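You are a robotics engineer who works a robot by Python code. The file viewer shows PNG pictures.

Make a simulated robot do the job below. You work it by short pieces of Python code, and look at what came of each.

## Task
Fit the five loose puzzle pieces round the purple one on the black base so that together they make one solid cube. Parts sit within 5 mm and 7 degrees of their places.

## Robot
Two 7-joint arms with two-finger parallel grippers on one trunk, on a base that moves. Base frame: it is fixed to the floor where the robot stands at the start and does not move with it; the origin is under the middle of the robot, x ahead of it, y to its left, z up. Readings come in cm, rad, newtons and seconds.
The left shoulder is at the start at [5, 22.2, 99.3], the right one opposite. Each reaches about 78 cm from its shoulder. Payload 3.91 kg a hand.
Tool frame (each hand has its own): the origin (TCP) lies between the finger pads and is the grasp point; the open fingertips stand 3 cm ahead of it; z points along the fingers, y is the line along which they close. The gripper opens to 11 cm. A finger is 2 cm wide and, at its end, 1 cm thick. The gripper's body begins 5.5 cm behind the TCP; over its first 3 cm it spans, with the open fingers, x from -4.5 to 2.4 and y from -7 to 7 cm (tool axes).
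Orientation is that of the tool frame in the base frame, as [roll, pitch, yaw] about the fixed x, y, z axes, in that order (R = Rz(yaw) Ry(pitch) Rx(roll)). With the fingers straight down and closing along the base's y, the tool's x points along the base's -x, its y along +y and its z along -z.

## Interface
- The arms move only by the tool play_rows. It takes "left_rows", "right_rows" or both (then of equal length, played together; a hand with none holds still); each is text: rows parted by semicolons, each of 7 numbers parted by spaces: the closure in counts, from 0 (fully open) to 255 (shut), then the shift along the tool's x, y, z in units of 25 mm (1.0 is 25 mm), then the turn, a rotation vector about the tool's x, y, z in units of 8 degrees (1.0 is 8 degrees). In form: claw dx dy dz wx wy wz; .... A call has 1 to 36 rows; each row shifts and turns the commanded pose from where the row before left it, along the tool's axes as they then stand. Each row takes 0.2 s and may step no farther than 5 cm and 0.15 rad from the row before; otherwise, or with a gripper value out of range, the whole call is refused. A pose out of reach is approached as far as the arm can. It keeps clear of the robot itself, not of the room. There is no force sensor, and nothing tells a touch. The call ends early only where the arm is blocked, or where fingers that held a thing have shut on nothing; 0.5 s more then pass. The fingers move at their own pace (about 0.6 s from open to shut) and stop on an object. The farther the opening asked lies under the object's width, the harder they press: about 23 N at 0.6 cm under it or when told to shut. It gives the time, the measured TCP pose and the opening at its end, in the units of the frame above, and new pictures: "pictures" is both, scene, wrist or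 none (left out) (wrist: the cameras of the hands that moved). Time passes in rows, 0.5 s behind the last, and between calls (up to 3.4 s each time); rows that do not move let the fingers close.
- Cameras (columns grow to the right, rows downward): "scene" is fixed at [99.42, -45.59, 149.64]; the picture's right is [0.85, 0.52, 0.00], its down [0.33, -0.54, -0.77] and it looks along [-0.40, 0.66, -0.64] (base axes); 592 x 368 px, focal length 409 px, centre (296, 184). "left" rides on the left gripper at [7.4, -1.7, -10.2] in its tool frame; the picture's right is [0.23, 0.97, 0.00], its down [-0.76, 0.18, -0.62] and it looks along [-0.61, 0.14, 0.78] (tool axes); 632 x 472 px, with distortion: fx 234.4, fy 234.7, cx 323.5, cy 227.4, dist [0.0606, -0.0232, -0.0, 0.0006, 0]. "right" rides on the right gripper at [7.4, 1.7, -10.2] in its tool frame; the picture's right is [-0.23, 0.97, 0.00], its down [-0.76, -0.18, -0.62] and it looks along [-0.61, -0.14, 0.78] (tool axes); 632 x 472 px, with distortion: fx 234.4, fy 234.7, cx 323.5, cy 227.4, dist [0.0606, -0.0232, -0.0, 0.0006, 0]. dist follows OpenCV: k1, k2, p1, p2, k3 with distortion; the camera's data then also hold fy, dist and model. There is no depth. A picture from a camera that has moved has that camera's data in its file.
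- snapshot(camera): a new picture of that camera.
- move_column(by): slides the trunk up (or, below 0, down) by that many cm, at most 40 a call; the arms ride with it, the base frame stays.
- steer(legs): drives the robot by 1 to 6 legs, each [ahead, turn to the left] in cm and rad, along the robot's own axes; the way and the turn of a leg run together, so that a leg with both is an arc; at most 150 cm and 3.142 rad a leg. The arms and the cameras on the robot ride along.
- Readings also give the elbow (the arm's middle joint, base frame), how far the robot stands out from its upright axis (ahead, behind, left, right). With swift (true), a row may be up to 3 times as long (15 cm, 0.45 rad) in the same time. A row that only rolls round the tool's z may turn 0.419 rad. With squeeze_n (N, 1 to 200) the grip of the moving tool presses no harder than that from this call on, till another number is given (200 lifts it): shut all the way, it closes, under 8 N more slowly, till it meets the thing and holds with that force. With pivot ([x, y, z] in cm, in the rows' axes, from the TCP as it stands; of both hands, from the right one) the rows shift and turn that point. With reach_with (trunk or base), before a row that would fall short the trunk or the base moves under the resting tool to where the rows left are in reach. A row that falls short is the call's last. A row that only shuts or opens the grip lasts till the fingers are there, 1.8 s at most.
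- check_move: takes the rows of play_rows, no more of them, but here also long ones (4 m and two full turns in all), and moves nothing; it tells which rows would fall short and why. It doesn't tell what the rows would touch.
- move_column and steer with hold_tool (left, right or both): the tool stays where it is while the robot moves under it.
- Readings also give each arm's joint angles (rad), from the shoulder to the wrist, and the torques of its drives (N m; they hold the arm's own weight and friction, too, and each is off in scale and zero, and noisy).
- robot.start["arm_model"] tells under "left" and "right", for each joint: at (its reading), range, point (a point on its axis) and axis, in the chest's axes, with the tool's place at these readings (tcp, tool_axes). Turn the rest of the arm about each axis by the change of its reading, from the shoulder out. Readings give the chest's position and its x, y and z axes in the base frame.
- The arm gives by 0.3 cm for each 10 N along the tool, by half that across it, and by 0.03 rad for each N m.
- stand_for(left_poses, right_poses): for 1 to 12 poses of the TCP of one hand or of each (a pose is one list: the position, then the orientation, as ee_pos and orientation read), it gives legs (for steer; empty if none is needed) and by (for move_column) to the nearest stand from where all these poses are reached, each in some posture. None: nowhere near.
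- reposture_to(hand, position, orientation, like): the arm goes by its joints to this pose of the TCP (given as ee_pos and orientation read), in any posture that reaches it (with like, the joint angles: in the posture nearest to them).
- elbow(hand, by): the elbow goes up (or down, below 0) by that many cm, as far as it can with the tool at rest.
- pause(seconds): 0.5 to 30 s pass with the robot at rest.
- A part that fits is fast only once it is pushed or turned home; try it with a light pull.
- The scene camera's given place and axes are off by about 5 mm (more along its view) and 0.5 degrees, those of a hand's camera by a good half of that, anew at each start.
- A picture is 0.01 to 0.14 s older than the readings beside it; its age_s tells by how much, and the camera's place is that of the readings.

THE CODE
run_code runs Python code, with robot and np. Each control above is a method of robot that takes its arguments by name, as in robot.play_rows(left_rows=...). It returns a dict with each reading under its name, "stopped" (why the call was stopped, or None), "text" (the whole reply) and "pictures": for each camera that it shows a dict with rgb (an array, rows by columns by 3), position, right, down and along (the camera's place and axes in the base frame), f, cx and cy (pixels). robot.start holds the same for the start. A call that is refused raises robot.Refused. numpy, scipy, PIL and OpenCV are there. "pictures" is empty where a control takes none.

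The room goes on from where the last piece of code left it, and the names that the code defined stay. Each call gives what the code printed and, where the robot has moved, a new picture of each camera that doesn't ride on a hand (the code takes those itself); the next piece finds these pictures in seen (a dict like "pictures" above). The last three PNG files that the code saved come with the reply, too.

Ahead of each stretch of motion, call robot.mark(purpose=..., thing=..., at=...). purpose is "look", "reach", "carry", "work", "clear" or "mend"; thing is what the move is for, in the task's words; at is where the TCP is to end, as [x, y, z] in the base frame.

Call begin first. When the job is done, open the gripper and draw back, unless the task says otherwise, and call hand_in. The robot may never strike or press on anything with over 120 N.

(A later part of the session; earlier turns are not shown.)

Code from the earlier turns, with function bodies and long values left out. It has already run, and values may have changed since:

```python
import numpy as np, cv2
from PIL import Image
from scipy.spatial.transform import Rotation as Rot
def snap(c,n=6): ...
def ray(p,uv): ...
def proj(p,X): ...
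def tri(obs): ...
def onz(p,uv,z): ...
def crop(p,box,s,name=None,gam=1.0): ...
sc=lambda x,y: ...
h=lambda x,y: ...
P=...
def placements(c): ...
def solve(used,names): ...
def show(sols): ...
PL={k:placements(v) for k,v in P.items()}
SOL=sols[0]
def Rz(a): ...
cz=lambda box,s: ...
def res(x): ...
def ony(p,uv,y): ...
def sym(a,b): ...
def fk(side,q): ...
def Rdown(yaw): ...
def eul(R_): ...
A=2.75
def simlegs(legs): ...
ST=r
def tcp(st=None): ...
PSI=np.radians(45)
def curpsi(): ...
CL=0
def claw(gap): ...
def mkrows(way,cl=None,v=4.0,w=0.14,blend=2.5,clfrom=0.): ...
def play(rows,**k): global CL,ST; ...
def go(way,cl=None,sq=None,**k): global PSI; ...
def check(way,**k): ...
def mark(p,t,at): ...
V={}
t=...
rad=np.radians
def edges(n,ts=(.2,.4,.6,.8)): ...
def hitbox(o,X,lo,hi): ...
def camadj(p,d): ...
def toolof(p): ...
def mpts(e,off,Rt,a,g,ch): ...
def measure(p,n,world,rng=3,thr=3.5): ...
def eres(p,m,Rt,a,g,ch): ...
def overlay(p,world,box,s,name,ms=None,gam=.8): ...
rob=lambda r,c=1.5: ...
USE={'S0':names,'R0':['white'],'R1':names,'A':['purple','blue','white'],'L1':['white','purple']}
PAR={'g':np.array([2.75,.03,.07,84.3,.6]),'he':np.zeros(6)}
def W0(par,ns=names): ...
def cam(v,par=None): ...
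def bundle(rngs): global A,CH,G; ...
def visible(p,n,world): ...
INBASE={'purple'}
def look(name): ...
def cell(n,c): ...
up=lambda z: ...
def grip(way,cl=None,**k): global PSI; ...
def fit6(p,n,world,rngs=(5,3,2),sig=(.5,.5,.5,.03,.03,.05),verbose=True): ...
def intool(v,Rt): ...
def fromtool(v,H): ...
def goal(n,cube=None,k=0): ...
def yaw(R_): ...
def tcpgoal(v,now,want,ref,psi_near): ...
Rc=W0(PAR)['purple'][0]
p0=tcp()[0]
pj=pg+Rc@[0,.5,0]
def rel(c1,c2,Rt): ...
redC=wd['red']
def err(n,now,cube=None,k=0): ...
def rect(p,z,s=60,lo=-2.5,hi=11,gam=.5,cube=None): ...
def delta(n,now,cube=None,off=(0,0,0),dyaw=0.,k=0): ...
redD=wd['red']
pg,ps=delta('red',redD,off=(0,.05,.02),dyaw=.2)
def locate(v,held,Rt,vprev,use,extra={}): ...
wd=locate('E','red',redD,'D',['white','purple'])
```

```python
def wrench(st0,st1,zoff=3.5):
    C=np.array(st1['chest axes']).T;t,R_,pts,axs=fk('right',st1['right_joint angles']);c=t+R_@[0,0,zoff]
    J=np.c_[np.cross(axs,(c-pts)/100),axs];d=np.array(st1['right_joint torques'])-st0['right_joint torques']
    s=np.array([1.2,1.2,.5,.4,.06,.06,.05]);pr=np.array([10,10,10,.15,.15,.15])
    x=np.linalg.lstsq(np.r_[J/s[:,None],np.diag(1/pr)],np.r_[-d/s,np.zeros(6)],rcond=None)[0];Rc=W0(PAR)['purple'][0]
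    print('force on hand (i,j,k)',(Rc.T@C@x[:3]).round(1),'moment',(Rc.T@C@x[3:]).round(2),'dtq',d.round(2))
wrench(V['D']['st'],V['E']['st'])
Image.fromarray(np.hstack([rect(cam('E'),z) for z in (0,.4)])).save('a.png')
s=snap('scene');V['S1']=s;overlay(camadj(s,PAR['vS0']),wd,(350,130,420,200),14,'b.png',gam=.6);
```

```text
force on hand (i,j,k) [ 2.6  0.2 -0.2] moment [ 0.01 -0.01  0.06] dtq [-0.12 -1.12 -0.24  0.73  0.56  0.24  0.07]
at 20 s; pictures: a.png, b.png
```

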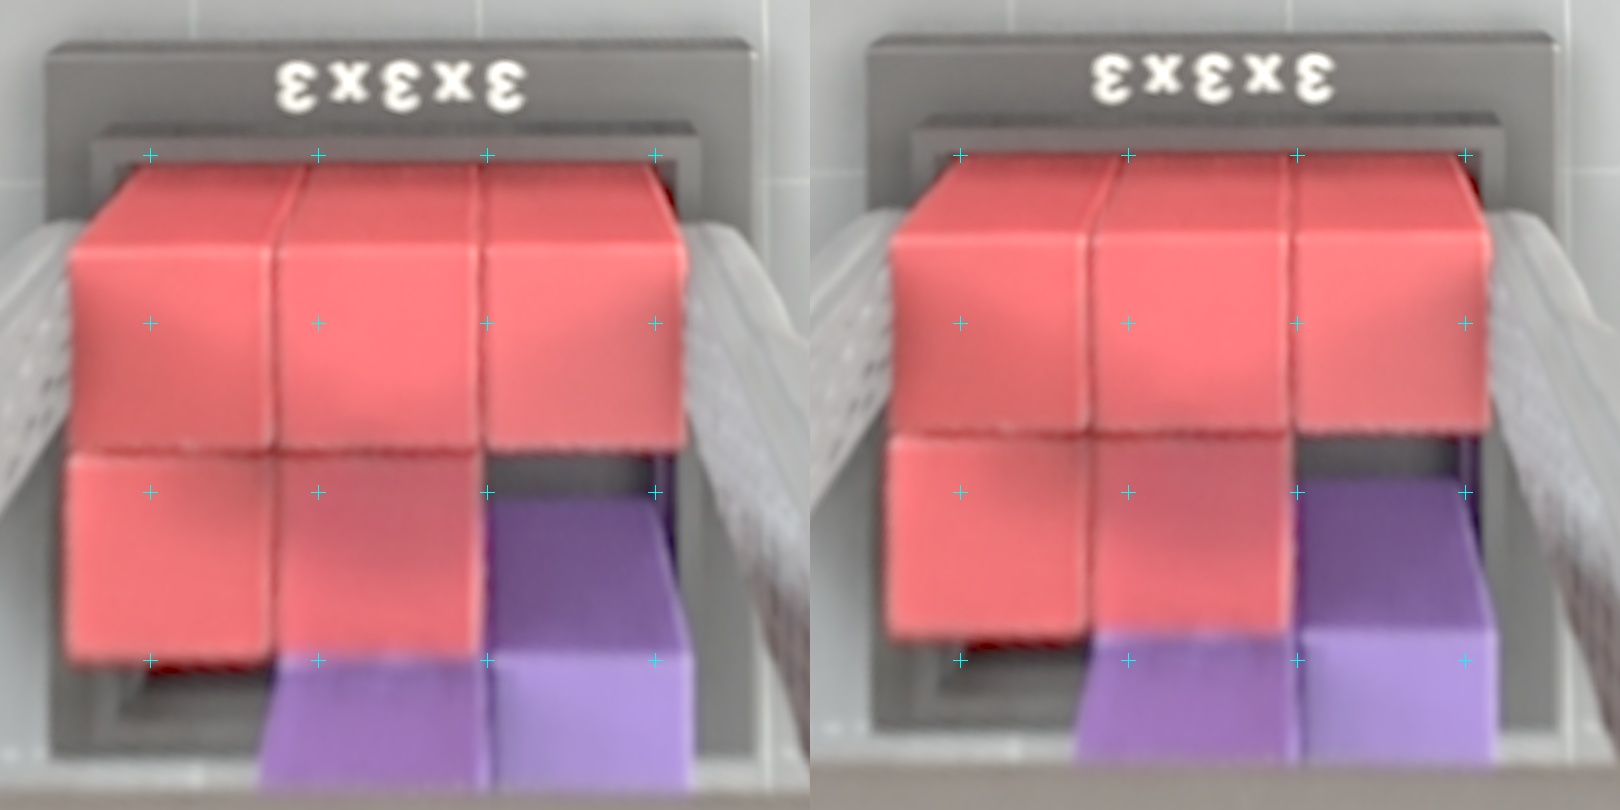

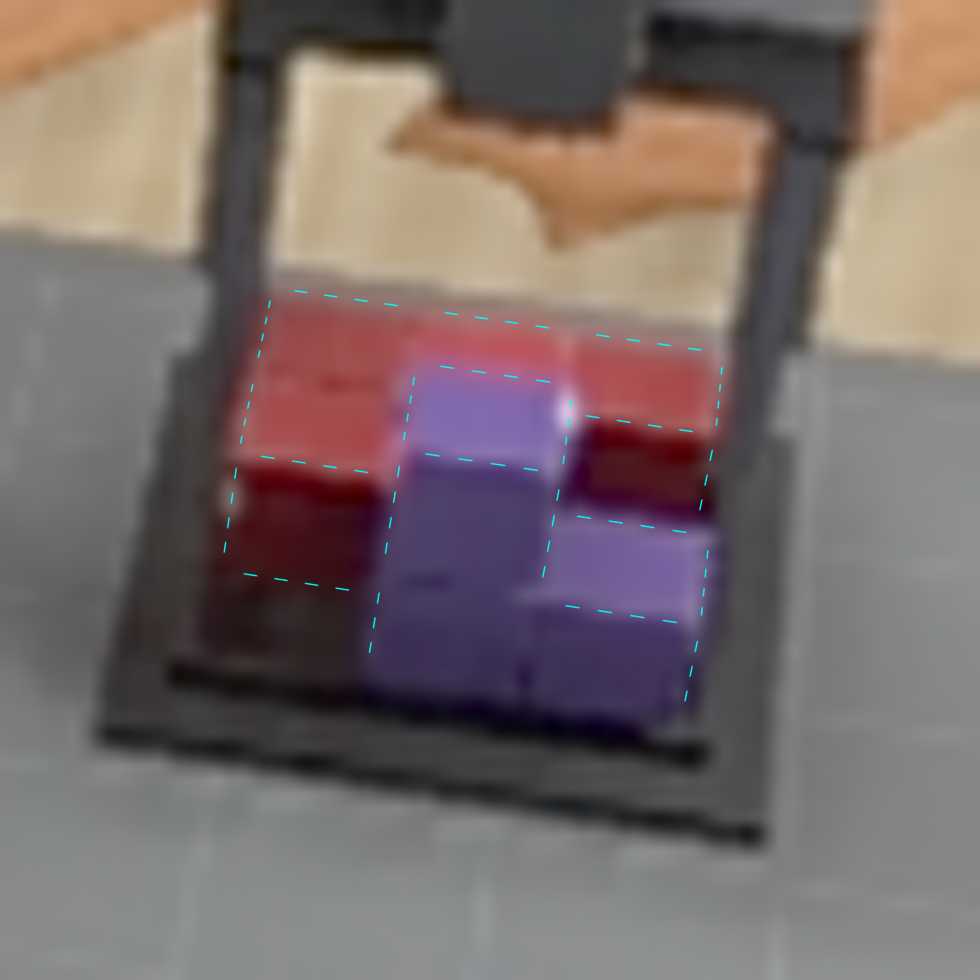

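```python
def truetcp(v):
    t,R_=toolof(camadj(V[v],PAR['v'+v]));return t,R_
for v in 'ABCDE':
    t,R_=truetcp(v);st=V[v]['st'];C=np.array(st['chest axes']).T
    print(v,t.round(2),'read-true',(V[v]['tcp'][0]-t).round(2),'z axis true',R_[:2,2].round(4),'read',V[v]['tcp'][1][:2,2].round(4))
Rc=W0(PAR)['purple'][0];t,R_=tcp()
def row(cl,d): return '%d '%cl+' '.join('%.5f'%x for x in np.r_[tcp()[1].T@np.array(d)/2.5,0,0,0])
mark('carry','red puzzle piece',t+Rc@[.1,.05,-.1])
play([row(255,Rc@[.1,.05,-.1])]);wrench(V['D']['st'],ST)
mark('clear','red puzzle piece',t+up(7))
def release(gap,way,**k):
    global CL,PSI
    CL=claw(gap);rows=[row(CL,[0,0,0])]*2+mkrows(way,**k);play(rows);PSI=way[-1][1]
t=tcp()[0]
release(10,[(t+up(4.5),PSI),(t+up(8.5)+Rc@[0,-4,0],PSI+rad(12))],blend=1,v=3.5);look('F')
V['F']['extra']={'red':goal('red')};INBASE.add('red');USE['F']=['white','purple'];bundle([4,3,2])
wd=W0(PAR);wd['red']=goal('red');wd['red']=fit6(cam('F'),'red',wd,sig=(.3,.3,.2,.01,.01,.05));err('red',wd['red'])
overlay(cam('F'),wd,(225,55,425,245),6,'c.png',gam=.5);
```

```text
Traceback (most recent call last):
  File "code17", line 5, in <module>
    t,R_=truetcp(v);st=V[v]['st'];C=np.array(st['chest axes']).T
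                       ~~~~^^^^^^
KeyError: 'st'
at 20 s; pictures: none, as the robot has not moved
```

```python
for v in 'ABCDE':
    t,R_=truetcp(v)
    print(v,t.round(2),'read-true',(V[v]['tcp'][0]-t).round(2),'z axis true',R_[:2,2].round(4),'read',V[v]['tcp'][1][:2,2].round(4))
Rc=W0(PAR)['purple'][0];t,R_=tcp()
def row(cl,d): return '%d '%cl+' '.join('%.5f'%x for x in np.r_[tcp()[1].T@np.array(d)/2.5,0,0,0])
mark('carry','red puzzle piece',t+Rc@[.1,.05,-.1])
play([row(255,Rc@[.1,.05,-.1])]);wrench(V['D']['st'],ST)
def release(gap,way,**k):
    global CL,PSI
    CL=claw(gap);rows=[row(CL,[0,0,0])]+mkrows(way,**k);play(rows);PSI=way[-1][1]
t=tcp()[0]
mark('clear','red puzzle piece',t+up(8.5)+Rc@[0,-4,0])
release(10,[(t+up(4.5),PSI),(t+up(8.5)+Rc@[0,-4,0],PSI+rad(12))],blend=1,v=3.5);look('F')
V['F']['extra']={'red':goal('red')};INBASE.add('red');USE['F']=['white','purple'];bundle([4,3,2])
wd=W0(PAR);wd['red']=goal('red');wd['red']=fit6(cam('F'),'red',wd,sig=(.3,.3,.2,.01,.01,.05));err('red',wd['red'])
overlay(cam('F'),wd,(225,55,425,245),6,'c.png',gam=.5);
```

```text
A [ 76.9   29.81 100.1 ] read-true [ 0.15 -0.06  0.05] z axis true [-0.0005 -0.0007] read [-0.0035 -0.0012]
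B [91.99 13.65 94.41] read-true [-0.01 -0.03 -0.13] z axis true [0.0028 0.0005] read [ 0.0037 -0.0003]
C [91.8  13.64 88.28] read-true [ 0.12 -0.03 -0.02] z axis true [ 0.004  -0.0017] read [ 0.0037 -0.0003]
D [74.34 39.94 91.29] read-true [ 0.05 -0.07 -0.01] z axis true [-0.0056  0.0002] read [-0.0036  0.0031]
E [74.42 39.39 89.11] read-true [-0.05 -0.09 -0.06] z axis true [ 0.0038 -0.0024] read [ 0.0058 -0.0035]
1 rows; stop None t 20.4 pos [74.38, 39.3, 89.04] ori [3.139, 0.005, 1.863] gap 8.25 
 q [1.765, 0.63, -2.042, 1.468, -1.372, 1.243, -0.305] tq [12.19, -1.93, 5.95, -0.32, 0.09, 0.15, -0.13] elbow [71.85, 12.18, 117.28] chest [23.84, 17.86, 113.17]
force on hand (i,j,k) [ 1.6  0.6 -1.1] moment [0.03 0.01 0.01] dtq [-0.59 -1.01  0.26  0.4   0.27  0.26  0.01]
7 rows; stop None t 22.5 pos [75.68, 35.4, 97.74] ori [-3.136, -0.006, 2.072] gap 9.96 
 q [1.943, 0.78, -2.0, 1.569, -1.299, 1.412, -0.572] tq [11.48, -2.92, 5.9, -0.64, -0.11, -0.03, -0.06] elbow [71.99, 6.91, 120.47] chest [23.83, 17.87, 113.14]
cam in tool [  7.49348555   1.77902764 -10.30533527]
g [ 2.809  0.03   0.079 83.871  0.791] +- [0.007 0.005 0.014 0.251 0.036] 
he [-0.191  0.015 -0.016 -0.    -0.001  0.004] +- [0.069 0.162 0.192 0.001 0.001 0.002] 
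green [89.59  -5.832  0.506] +- [0.093 0.095 0.005] 29.02
red [88.669  8.614  0.202] +- [0.08  0.081 0.005] 11.59
blue [81.051 18.04  -0.233] +- [0.066 0.067 0.002] -13.33
yellow [69.282 -6.373  0.439] +- [0.093 0.09  0.01 ] 25.16
white [58.177 33.532 -0.45 ] +- [0.057 0.058 0.004] -25.77
purple [72.64  31.453  0.293] +- [0.06  0.067 0.006] 16.8
vS0 [-0.396  0.506 -0.586 -0.001  0.005  0.004] +- [0.237 0.249 0.229 0.002 0.002 0.002] 
vR0 [-0.011  0.009  0.045 -0.002 -0.001 -0.   ] +- [0.127 0.117 0.124 0.002 0.002 0.003] 
vR1 [ 0.013  0.017 -0.014 -0.002 -0.001 -0.001] +- [0.058 0.058 0.056 0.002 0.001 0.001] 
vA [-0.045 -0.002 -0.001  0.    -0.    -0.001] +- [0.041 0.04  0.034 0.001 0.001 0.001] 
vL1 [-0.098 -0.073 -0.051 -0.005 -0.004 -0.004] +- [0.238 0.305 0.262 0.004 0.003 0.004] 
vB [-0.046  0.007  0.007  0.002 -0.001 -0.001] +- [0.042 0.04  0.036 0.001 0.002 0.001] 
vC [ 0.054 -0.055 -0.035  0.002  0.     0.001] +- [0.041 0.036 0.037 0.002 0.002 0.002] 
vD [-0.054  0.062 -0.012 -0.001 -0.001  0.   ] +- [0.043 0.042 0.033 0.002 0.002 0.001] 
vE [ 0.036 -0.007 -0.061 -0.     0.001  0.002] +- [0.043 0.042 0.033 0.002 0.002 0.002] 
vF [ 0.036 -0.024  0.109 -0.     0.002  0.001] +- [0.04  0.037 0.034 0.002 0.002 0.001] 
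{('S0', 'green'): (77, 0.44), ('S0', 'red'): (35, 0.21), ('S0', 'blue'): (80, 0.21), ('S0', 'yellow'): (63, 0.59), ('S0', 'white'): (69, 0.29), ('S0', 'purple'): (42, 0.31), ('R0', 'white'): (72, 0.27), ('R1', 'green'): (68, 0.45), ('R1', 'red'): (43, 0.14), ('R1', 'blue'): (88, 0.34), ('R1', 'yellow'): (4, 0.28), ('R1', 'white'): (52, 0.26), ('R1', 'purple'): (43, 0.39), ('A', 'purple'): (30, 0.19), ('A', 'blue'): (88, 0.22), ('A', 'white'): (25, 0.31), ('L1', 'white'): (52, 0.21), ('L1', 'purple'): (30, 0.21), ('B', 'red'): (39, 0.18), ('B', 'blue'): (74, 0.23), ('B', 'green'): (42, 0.17), ('B', 'yellow'): (22, 0.36), ('C', 'blue'): (69, 0.38), ('D', 'white'): (52, 0.17), ('D', 'purple'): (18, 0.12), ('E', 'white'): (55, 0.26), ('E', 'purple'): (12, 0.23), ('F', 'white'): (70, 0.21), ('F', 'purple'): (39, 0.31)}
red shift [-0.06 -0.02  0.1 ] +- [0.01 0.02 0.05] rot deg [0.06 0.07 0.1 ] +- [0.51 0.54 0.24] n 34 rms 0.23
red off (i,j,k) [-0.064  0.001  0.1  ] deg [0.08 0.05 0.1 ]
at 23 s; pictures: scene, r.png, c.png
```

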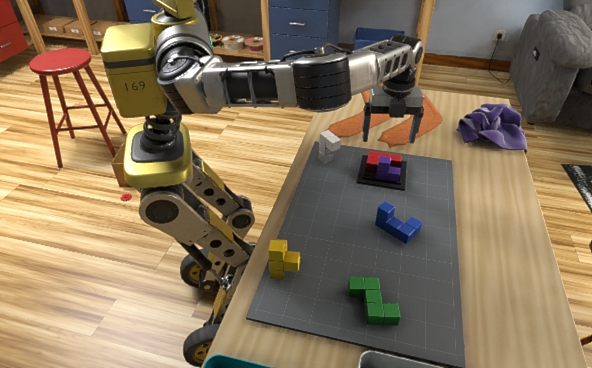

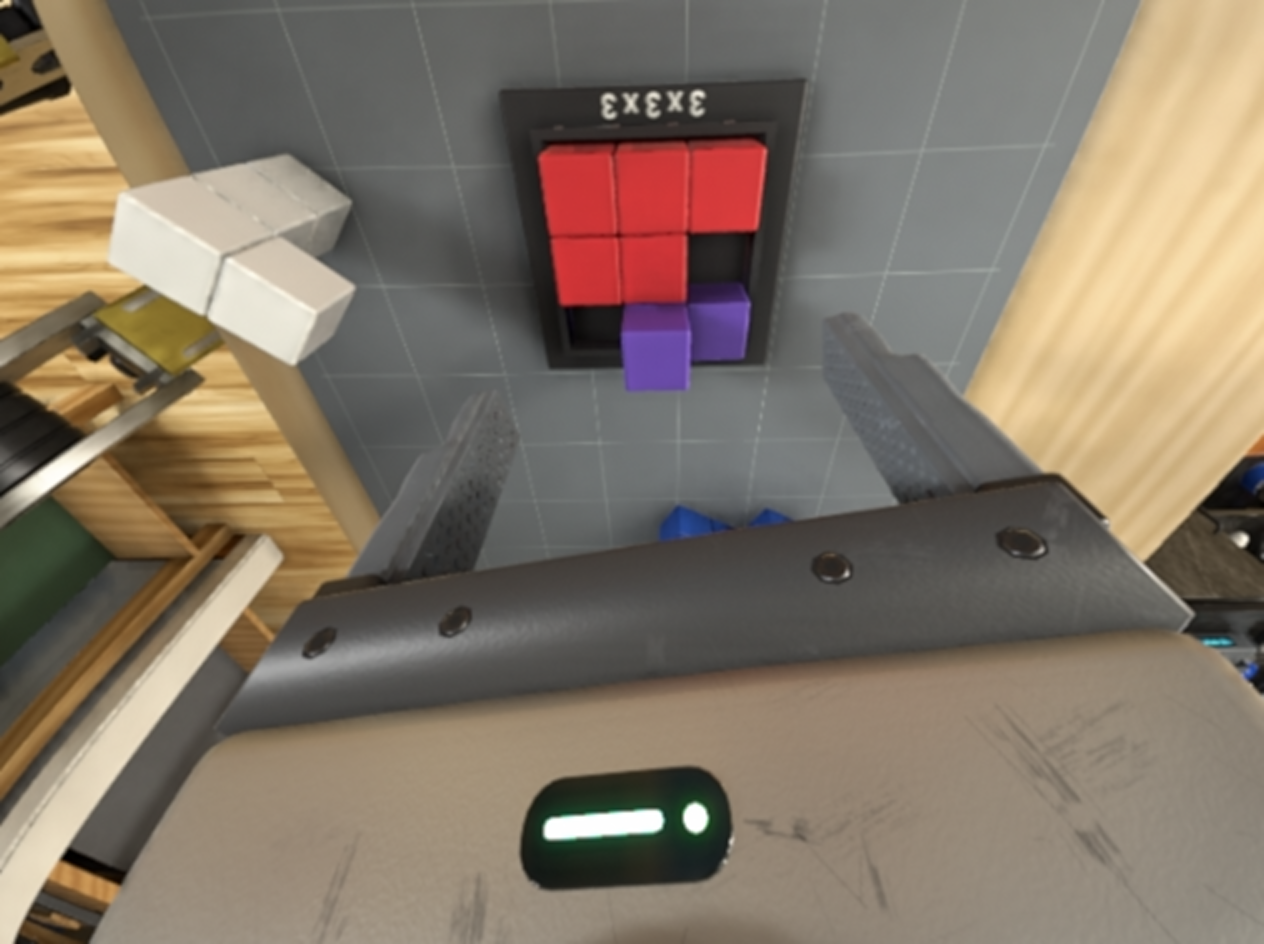

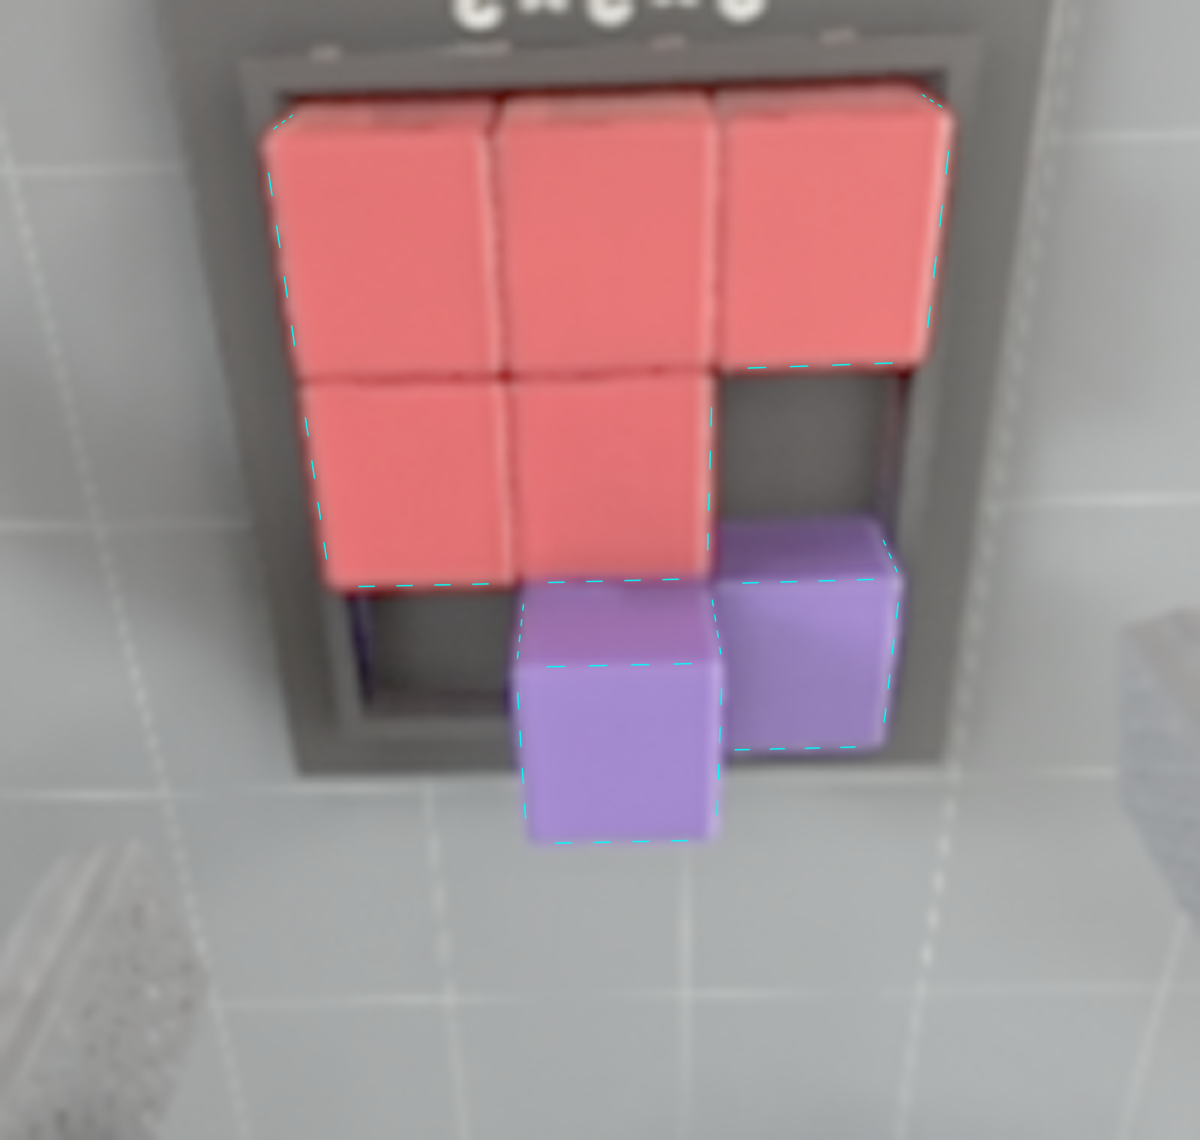

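```python
PLACED={'red':wd['red']};INBASE.discard('red')
# keep track of the commanded pose rather than chasing noisy readings
t1,R1_=truetcp('F');t2,R2_=tcp()
CMD=[(t1*2+t2)/3,Rot.from_matrix([R1_,R2_]).mean().as_matrix()];print(CMD[0],CMD[1][:2,2])
def meas(): return np.array(ST['right_ee_pos'],float),Rot.from_euler('xyz',ST['right_orientation']).as_matrix()
def tcp(): return CMD[0].copy(),CMD[1].copy()
def play(rows,**k):
    global ST,CL
    r=robot.play_rows(right_rows='; '.join(rows),**k);ST=r;CL=int(rows[-1].split()[0])
    for q in rows:
        q=np.array(q.split(),float);CMD[0]=CMD[0]+CMD[1]@q[1:4]*2.5;CMD[1]=CMD[1]@Rot.from_rotvec(rad(q[4:]*8)).as_matrix()
    t,R_=meas()
    print(len(rows),'rows; stop',r['stopped'],'t',r['clock'],'pos',r['right_ee_pos'],'gap',r['right_finger_gap'],'read-cmd',(t-CMD[0]).round(2),Rot.from_matrix(R_@CMD[1].T).as_rotvec().round(4),'\n q',r['right_joint angles'],'tq',r['right_joint torques'],'elbow',r['right_elbow'],'chest',r['chest position'])
    if r['stopped']: raise RuntimeError(r['text'])
    return r
gp=cell('blue',(1.5,.52,0))+up(3.9);ps=PAR['blue'][2]-np.pi/2
way=[(gp+up(7.5),ps),(gp,ps)]
gb=goal('blue');pg=gb[0]@(np.array([1.5,.52,0])*A)+gb[1]+up(3.9)
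check(way+[(gp+up(9),ps),(pg+up(5),rad(-253.2)),(pg,rad(-253.2))],v=12,w=.42)
```

```text
[75.707766   35.47981844 97.70966862] [-0.00773108  0.00260314]
every row is in reach
at 23 s; pictures: scene
```

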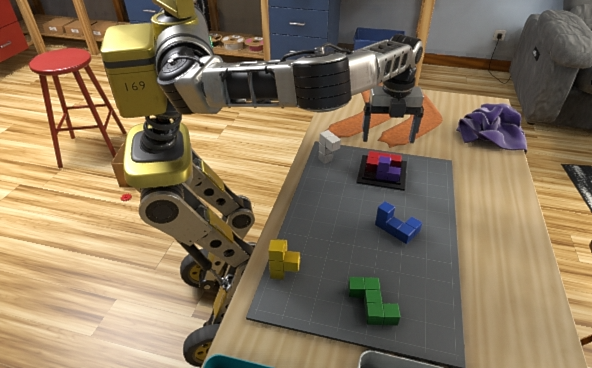

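```python
mark('reach','blue puzzle piece',gp)
grip([(gp+up(9.5),ps),(gp,ps)],claw(10.4),v=3.5,blend=1.5);look('G')
V['G']['extra']={'blue':W0(PAR)['blue']};USE['G']=['green','yellow'];bundle([4,3,2])
wd=W0(PAR);wd.update(PLACED);wd['blue']=fit6(cam('G'),'blue',wd,sig=(.5,.5,.5,.01,.01,.05));blueG=wd['blue']
overlay(cam('G'),wd,(100,0,500,300),3,'a.png');
```

```text
12 rows; stop None t 26.0 pos [85.36, 18.44, 87.54] gap 8.29 read-cmd [-0.13 -0.05 -0.23] [-0.0042 -0.0048  0.0029] 
 q [1.833, 1.215, -2.135, 1.56, -1.478, 1.255, -0.244] tq [8.48, -3.85, 5.97, -0.18, -0.12, -0.01, -0.11] elbow [71.0, -4.88, 115.27] chest [23.83, 17.86, 113.19]
 err [ 0.  0. -0.] 0.0
cam in tool [ 7.27069297  1.36247584 -9.94933209]
g [ 2.808  0.03   0.082 83.862  0.79 ] +- [0.007 0.005 0.013 0.251 0.036] 
he [-0.189  0.015 -0.001 -0.    -0.001  0.004] +- [0.069 0.162 0.192 0.001 0.001 0.002] 
green [89.592 -5.85   0.506] +- [0.093 0.094 0.005] 29.0
red [88.671  8.583  0.203] +- [0.078 0.078 0.004] 11.62
blue [81.052 18.03  -0.233] +- [0.066 0.067 0.002] -13.34
yellow [69.272 -6.389  0.438] +- [0.092 0.089 0.011] 25.12
white [58.183 33.524 -0.45 ] +- [0.056 0.058 0.004] -25.76
purple [72.644 31.443  0.293] +- [0.06  0.066 0.006] 16.81
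vS0 [-0.404  0.483 -0.64  -0.002  0.005  0.004] +- [0.236 0.247 0.227 0.002 0.002 0.002] 
vR0 [-0.009  0.008  0.048 -0.002 -0.001 -0.   ] +- [0.127 0.117 0.124 0.002 0.002 0.003] 
vR1 [ 0.013  0.02  -0.017 -0.002 -0.001 -0.001] +- [0.058 0.057 0.056 0.002 0.001 0.001] 
vA [-0.046 -0.004 -0.001 -0.    -0.    -0.001] +- [0.041 0.04  0.034 0.001 0.001 0.001] 
vL1 [-0.12  -0.085 -0.035 -0.005 -0.004 -0.004] +- [0.238 0.305 0.262 0.004 0.003 0.004] 
vB [-0.046  0.008  0.001  0.002 -0.001 -0.001] +- [0.042 0.04  0.035 0.001 0.001 0.001] 
vC [ 0.054 -0.057 -0.034  0.002  0.     0.001] +- [0.041 0.036 0.037 0.002 0.002 0.002] 
vD [-0.053  0.063 -0.01  -0.001 -0.001  0.   ] +- [0.043 0.042 0.033 0.002 0.002 0.001] 
vE [ 0.037 -0.006 -0.059 -0.     0.001  0.002] +- [0.043 0.042 0.033 0.002 0.002 0.002] 
vF [ 0.035 -0.025  0.112 -0.     0.002  0.001] +- [0.04  0.037 0.034 0.002 0.002 0.001] 
vG [0. 0. 0. 0. 0. 0.] +- [0.06  0.06  0.06  0.002 0.002 0.002] 
{('S0', 'green'): (77, 0.43), ('S0', 'red'): (64, 0.26), ('S0', 'blue'): (80, 0.2), ('S0', 'yellow'): (63, 0.59), ('S0', 'white'): (69, 0.29), ('S0', 'purple'): (42, 0.32), ('R0', 'white'): (72, 0.27), ('R1', 'green'): (68, 0.45), ('R1', 'red'): (69, 0.28), ('R1', 'blue'): (88, 0.34), ('R1', 'yellow'): (4, 0.29), ('R1', 'white'): (52, 0.27), ('R1', 'purple'): (43, 0.39), ('A', 'purple'): (30, 0.2), ('A', 'blue'): (88, 0.23), ('A', 'white'): (25, 0.31), ('L1', 'white'): (52, 0.21), ('L1', 'purple'): (30, 0.21), ('B', 'red'): (64, 0.21), ('B', 'blue'): (74, 0.23), ('B', 'green'): (42, 0.16), ('B', 'yellow'): (23, 0.41), ('C', 'blue'): (70, 0.39), ('D', 'white'): (52, 0.17), ('D', 'purple'): (18, 0.12), ('E', 'white'): (55, 0.26), ('E', 'purple'): (12, 0.24), ('F', 'white'): (70, 0.21), ('F', 'purple'): (39, 0.31)}
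blue shift [-0.17 -0.07 -0.08] +- [0.01 0.01 0.02] rot deg [-0.09  0.14  0.01] +- [0.27 0.33 0.19] n 69 rms 0.31
at 26 s; pictures: scene, r.png, a.png
```

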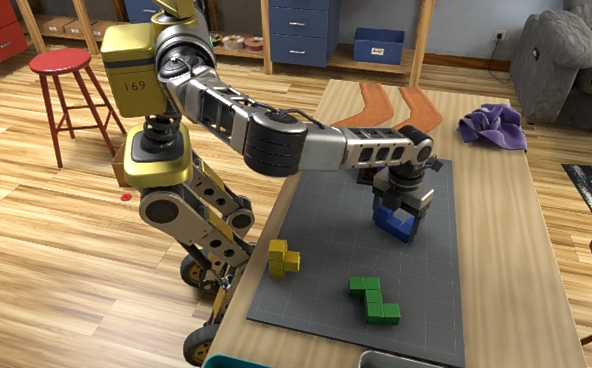

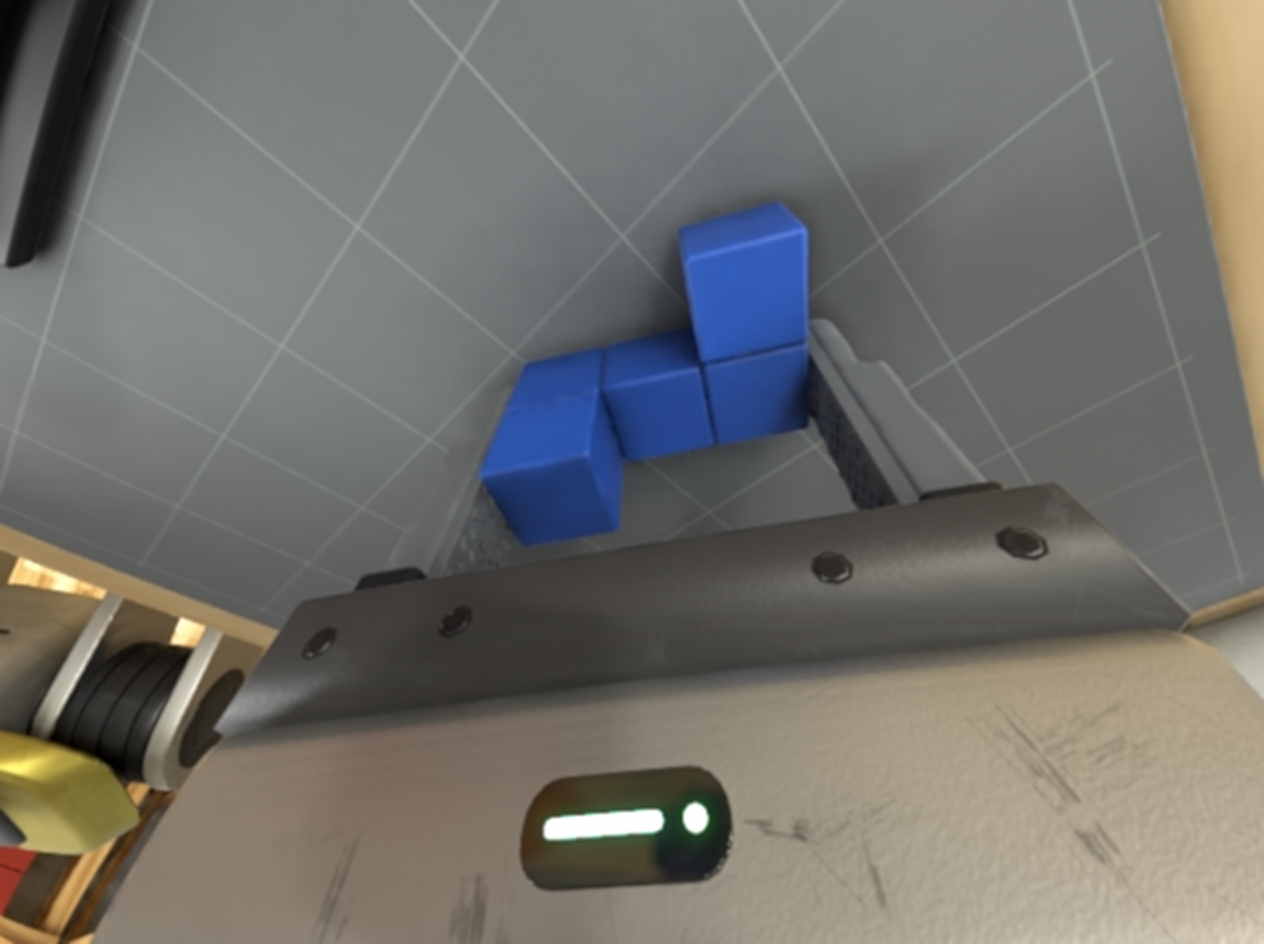

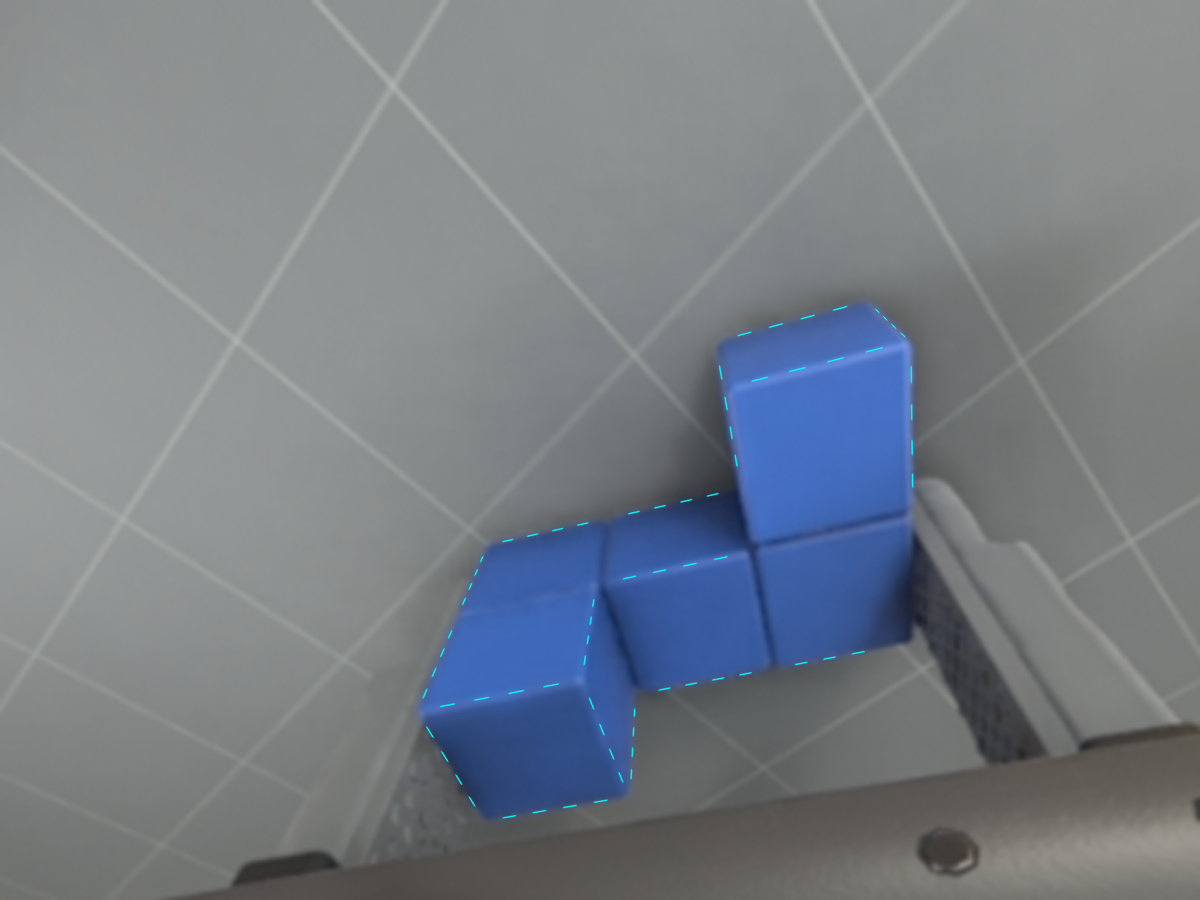

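```python
pg,ps=tcpgoal('G',blueG,goal('blue'),(1.5,.5,0),rad(-253));print(pg,np.degrees(ps))
Rc=W0(PAR)['purple'][0];p0=tcp()[0];pj=pg+Rc@[-.2,.3,0]
mark('carry','blue puzzle piece',pg)
go([(p0+up(8.5),PSI-rad(25)),(pj+up(5.2),ps+rad(4)),(pj+up(1.2),ps)],blend=1.5,v=3.5,w=.145);look('H')
def locate(v,held,Rt,vprev,use):
    V[v]['extra']={held:rel(cam(vprev),cam(v),Rt),**PLACED};c0=cam(vprev);USE[v]=use
    import io,contextlib
    with contextlib.redirect_stdout(io.StringIO()): bundle([6,3,2])
    print(PAR['g'].round(3),PAR['purple'].round(3),PAR['v'+v].round(3),'true-cmd',(truetcp(v)[0]-CMD[0]).round(2),Rot.from_matrix(truetcp(v)[1]@CMD[1].T).as_rotvec().round(4))
    wd={**W0(PAR),**PLACED};wd[held]=rel(c0,cam(v),Rt);wd[held]=fit6(cam(v),held,wd,sig=(.5,.5,.5,.01,.01,.05));err(held,wd[held])
    for n in list(PLACED)+['purple']:
        try: fit6(cam(v),n,wd,sig=(.15,.15,.05,.003,.003,.02))
        except Exception as e: print(n,e)
    return wd
wd=locate('H','blue',blueG,'G',['white','purple'])
overlay(cam('H'),wd,(200,0,440,285),5,'c.png',gam=.6);
```

```text
[74.80180133 39.34486725 91.14449137] -252.9887430710098
22 rows; stop None t 30.9 pos [74.5, 39.65, 91.96] gap 8.29 read-cmd [-0.02  0.08 -0.38] [-0.0012 -0.0062  0.0089] 
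 q [1.869, 0.613, -2.107, 1.475, -1.286, 1.246, 2.808] tq [12.59, -1.08, 5.62, -1.19, -0.14, -0.02, -0.13] elbow [71.49, 11.97, 119.42] chest [23.83, 17.86, 113.11]
 err [-0. -0.  0.] -0.0
cam in tool [ 7.29929012  1.86044333 -9.94538773]
[ 2.804  0.027  0.092 83.919  0.802] [72.537 31.377  0.294] [-0.051  0.002  0.028 -0.001 -0.    -0.001] true-cmd [-0.09  0.03 -0.32] [ 0.0007 -0.0068  0.008 ]
blue shift [ 0.01 -0.02  0.04] +- [0.01 0.01 0.02] rot deg [ 0.06  0.19 -0.05] +- [0.33 0.3  0.2 ] n 68 rms 0.31
blue off (i,j,k) [0.017 0.392 0.871] deg [ 0.08 -0.54  0.41]
red shift [-0.1  -0.1  -0.01] +- [0.02 0.02 0.04] rot deg [0.   0.02 0.13] +- [0.17 0.17 0.28] n 28 rms 0.19
purple shift [-0.   -0.    0.01] +- [0.01 0.01 0.03] rot deg [ 0.01  0.01 -0.03] +- [0.16 0.15 0.27] n 29 rms 0.35
at 31 s; pictures: scene, r.png, c.png
```

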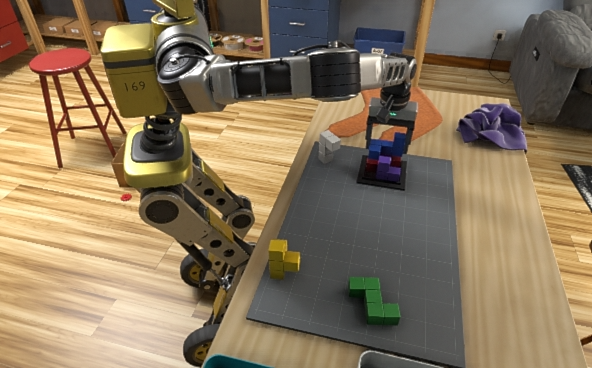

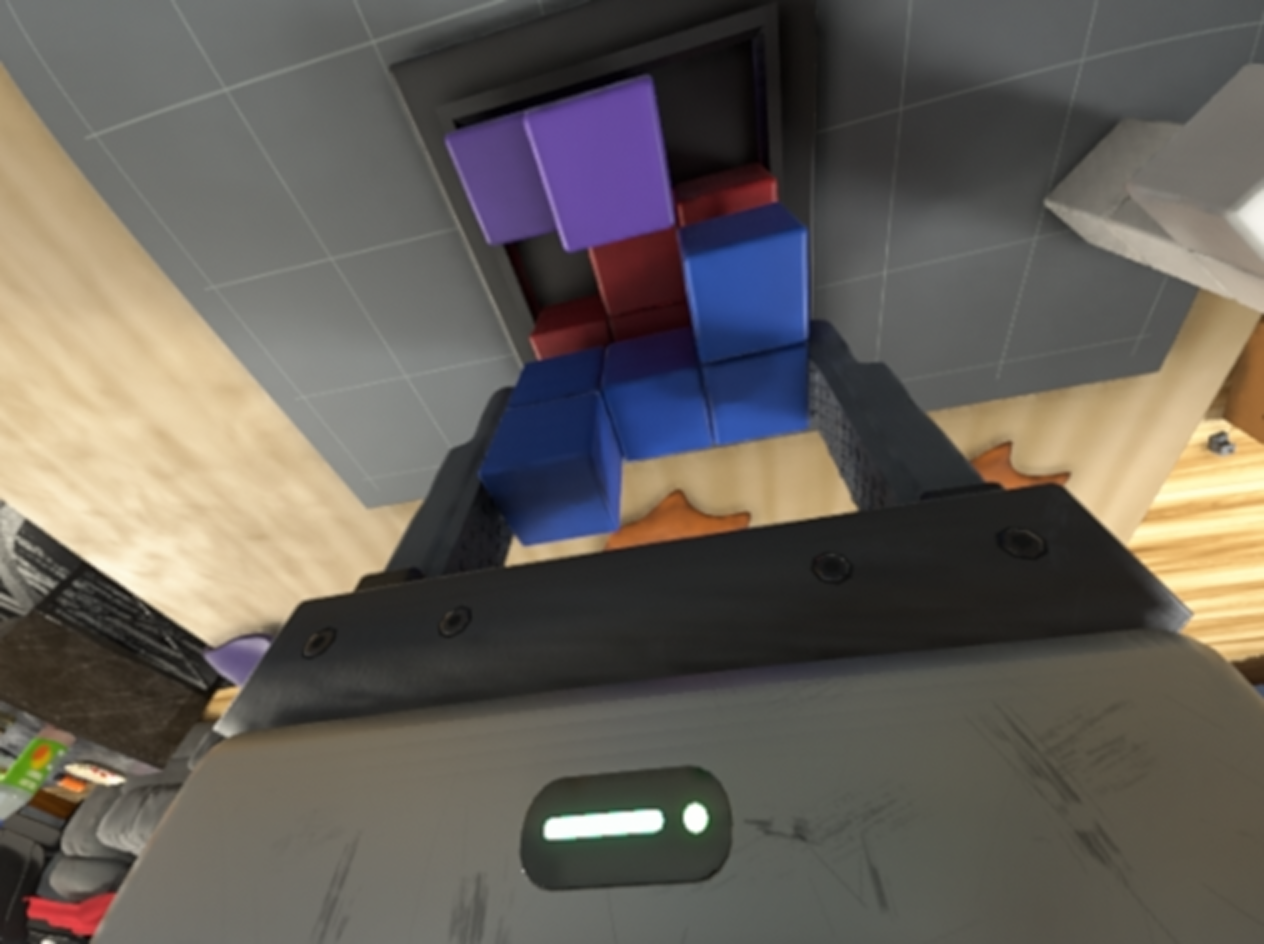

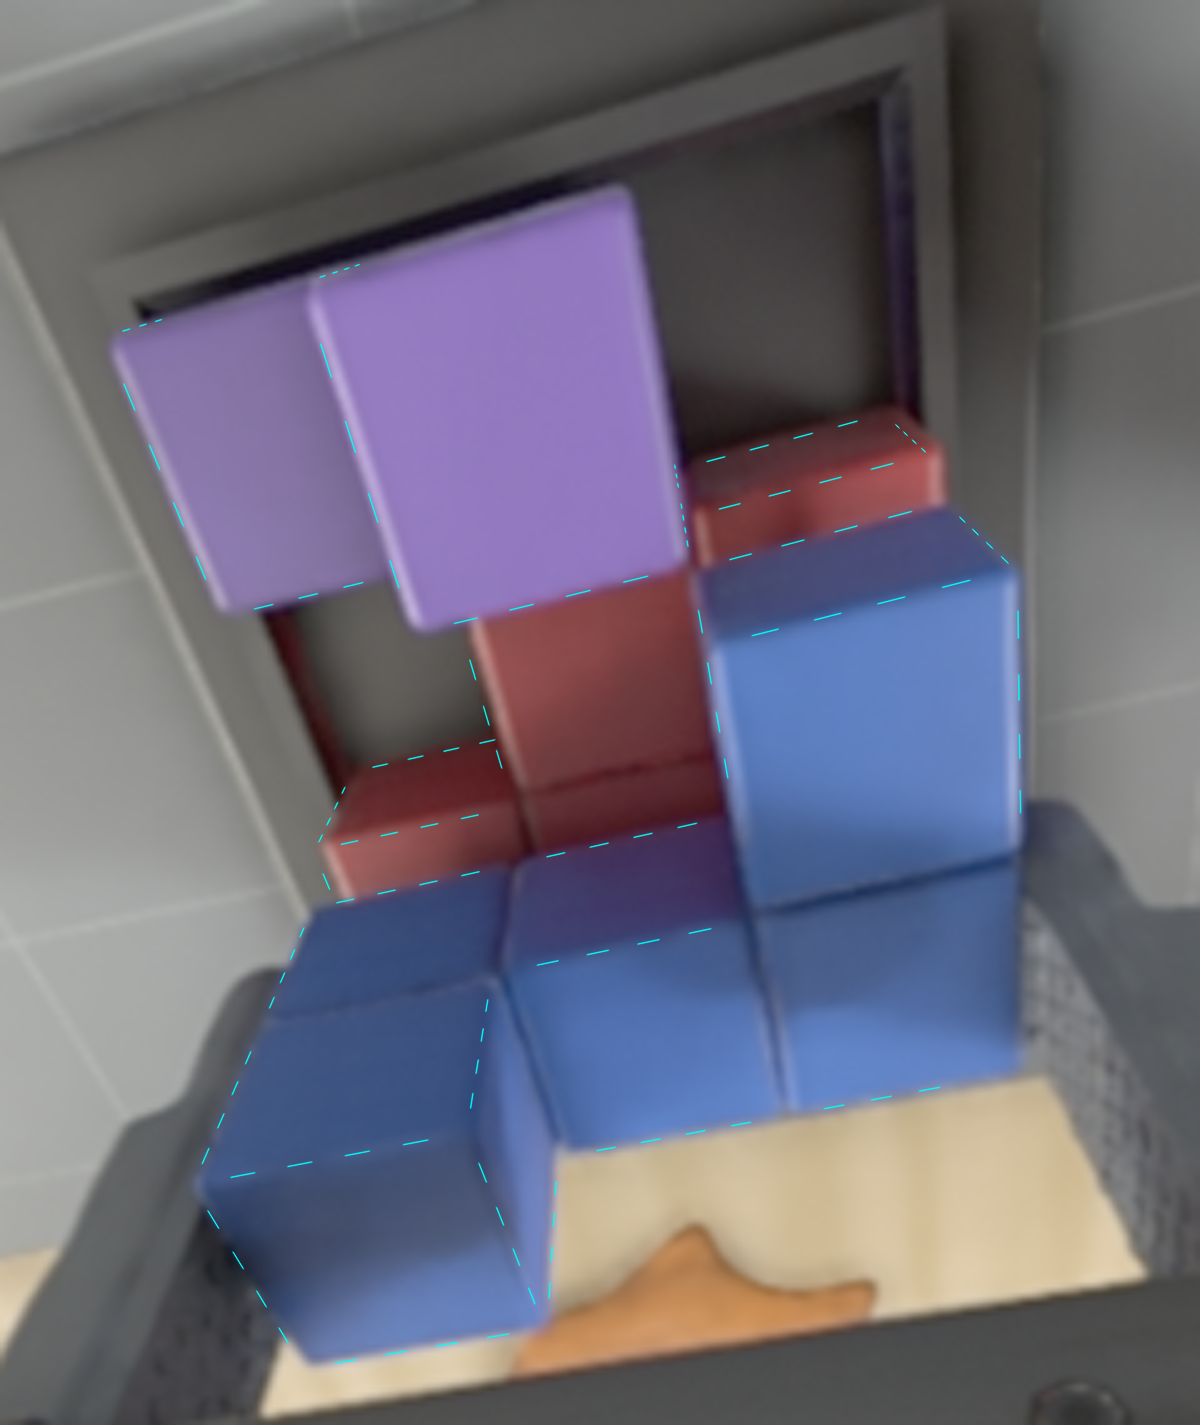

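```python
REL={'red':(np.array([-.064,0,.03]),0.1)}
def placed(n):
    off,dy=REL[n];Rc,tc=W0(PAR)['purple'];g_=goal(n,None,KK.get(n,0));c=(np.mean(P[n],0)+.5)*A;R_=Rz(rad(dy))@g_[0]
    return R_,g_[0]@c+g_[1]+Rc@off-R_@c
KK={'green':1}
def err(n,now,cube=None,tag=''):
    Rc,tc=cube or W0(PAR)['purple'];g_=goal(n,cube,KK.get(n,0)) if n!='purple' else (Rc,tc);c=(np.mean(P[n],0)+.5)*A
    d=Rc.T@(now[0]@c+now[1]-g_[0]@c-g_[1]);a=np.degrees(Rc.T@Rot.from_matrix(now[0]@g_[0].T).as_rotvec())
    print('   >>',tag,n,'off (i,j,k)',d.round(3),'deg',a.round(2));return d,a
def sync(v):
    t1,R1_=truetcp(v);t2,R2_=meas()
    print('true-cmd',(t1-CMD[0]).round(2),Rot.from_matrix(R1_@CMD[1].T).as_rotvec().round(4))
    CMD[0]=(3*t1+t2)/4;CMD[1]=Rot.from_matrix([R1_,R2_,CMD[1]]).mean([2,2,1]).as_matrix()
import io,contextlib
def qbundle(r=(6,3,2)):
    with contextlib.redirect_stdout(io.StringIO()): bundle(r)
def locate(v,held,Rt,vprev,use):
    V[v]['extra']={n:placed(n) for n in REL};USE[v]=use
    if held: c0=cam(vprev);V[v]['extra'][held]=rel(c0,cam(v),Rt)
    qbundle();print(PAR['g'].round(3),PAR['purple'].round(3),PAR['v'+v].round(3),'he',PAR['he'].round(3))
    wd={**W0(PAR),**{n:placed(n) for n in REL}}
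    if held: wd[held]=rel(c0,cam(v),Rt);wd[held]=fit6(cam(v),held,wd,sig=(.5,.5,.5,.01,.01,.05));err(held,wd[held],tag='HELD')
    for n in list(REL)+['purple']:
        try: wd[n]=fit6(cam(v),n,wd,rngs=(4,2.5,2),sig=(.15,.15,.05,.004,.004,.02));err(n,wd[n])
        except Exception as e: print(n,e)
    return wd
blueH=wd['blue'];sync('H')
pg,ps=delta('blue',blueH,off=(-.02,.14,.03))
# the levelling of the tool moves the piece below the TCP too
def lev(now,n):
    c=(np.mean(P[n],0)+.5)*A;d=now[0]@c+now[1]-CMD[0];return Rdown(curpsi())@CMD[1].T@d-d
pg=pg-lev(blueH,'blue');print(pg-tcp()[0])
mark('carry','blue puzzle piece',pg)
go([(pg+up(.5),ps),(pg,ps)],v=.7,blend=.15);look('I');wrench(V['H']['st'],ST)
wd=locate('I','blue',blueH,'H',['white','purple'])
overlay(cam('I'),wd,(200,0,440,285),5,'c.png',gam=.6);
```

```text
true-cmd [-0.09  0.03 -0.32] [ 0.0007 -0.0068  0.008 ]
[ 0.04959274 -0.25156081 -0.83973775]
4 rows; stop None t 32.0 pos [74.56, 39.53, 91.13] gap 8.29 read-cmd [ 0.06  0.16 -0.04] [-0.0036  0.0016 -0.0088] 
 q [1.852, 0.609, -2.11, 1.463, -1.286, 1.239, 2.815] tq [12.49, -2.1, 5.79, -0.88, -0.08, 0.05, -0.16] elbow [71.39, 12.26, 119.23] chest [23.84, 17.87, 113.11]
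 err [-0. -0. -0.] -0.0
cam in tool [  7.17789031   1.75360368 -10.33362445]
force on hand (i,j,k) [ 0.6  0.  -0.3] moment [ 0.03  0.03 -0.03] dtq [-0.1  -1.02  0.17  0.31  0.06  0.07 -0.03]
[ 2.804  0.026  0.095 83.927  0.814] [72.522 31.369  0.295] [-0.04   0.015 -0.006  0.    -0.001  0.001] he [-0.346  0.081  0.012  0.    -0.     0.004]
blue shift [-0.   -0.   -0.01] +- [0.01 0.01 0.02] rot deg [-0.12 -0.06  0.01] +- [0.32 0.29 0.2 ] n 67 rms 0.25
   >> HELD blue off (i,j,k) [0.086 0.268 0.071] deg [-0.14 -0.08 -0.6 ]
red shift [ 0.01 -0.   -0.  ] +- [0.02 0.02 0.04] rot deg [-0.02  0.    0.09] +- [0.22 0.23 0.29] n 24 rms 0.19
   >>  red off (i,j,k) [-0.058 -0.006  0.028] deg [-0.02  0.01  0.19]
purple shift [-0.   -0.    0.01] +- [0.01 0.02 0.04] rot deg [0.01 0.01 0.1 ] +- [0.21 0.19 0.3 ] n 26 rms 0.52
   >>  purple off (i,j,k) [-0.004 -0.003  0.015] deg [0.01 0.   0.1 ]
at 32 s; pictures: scene, r.png, c.png
```

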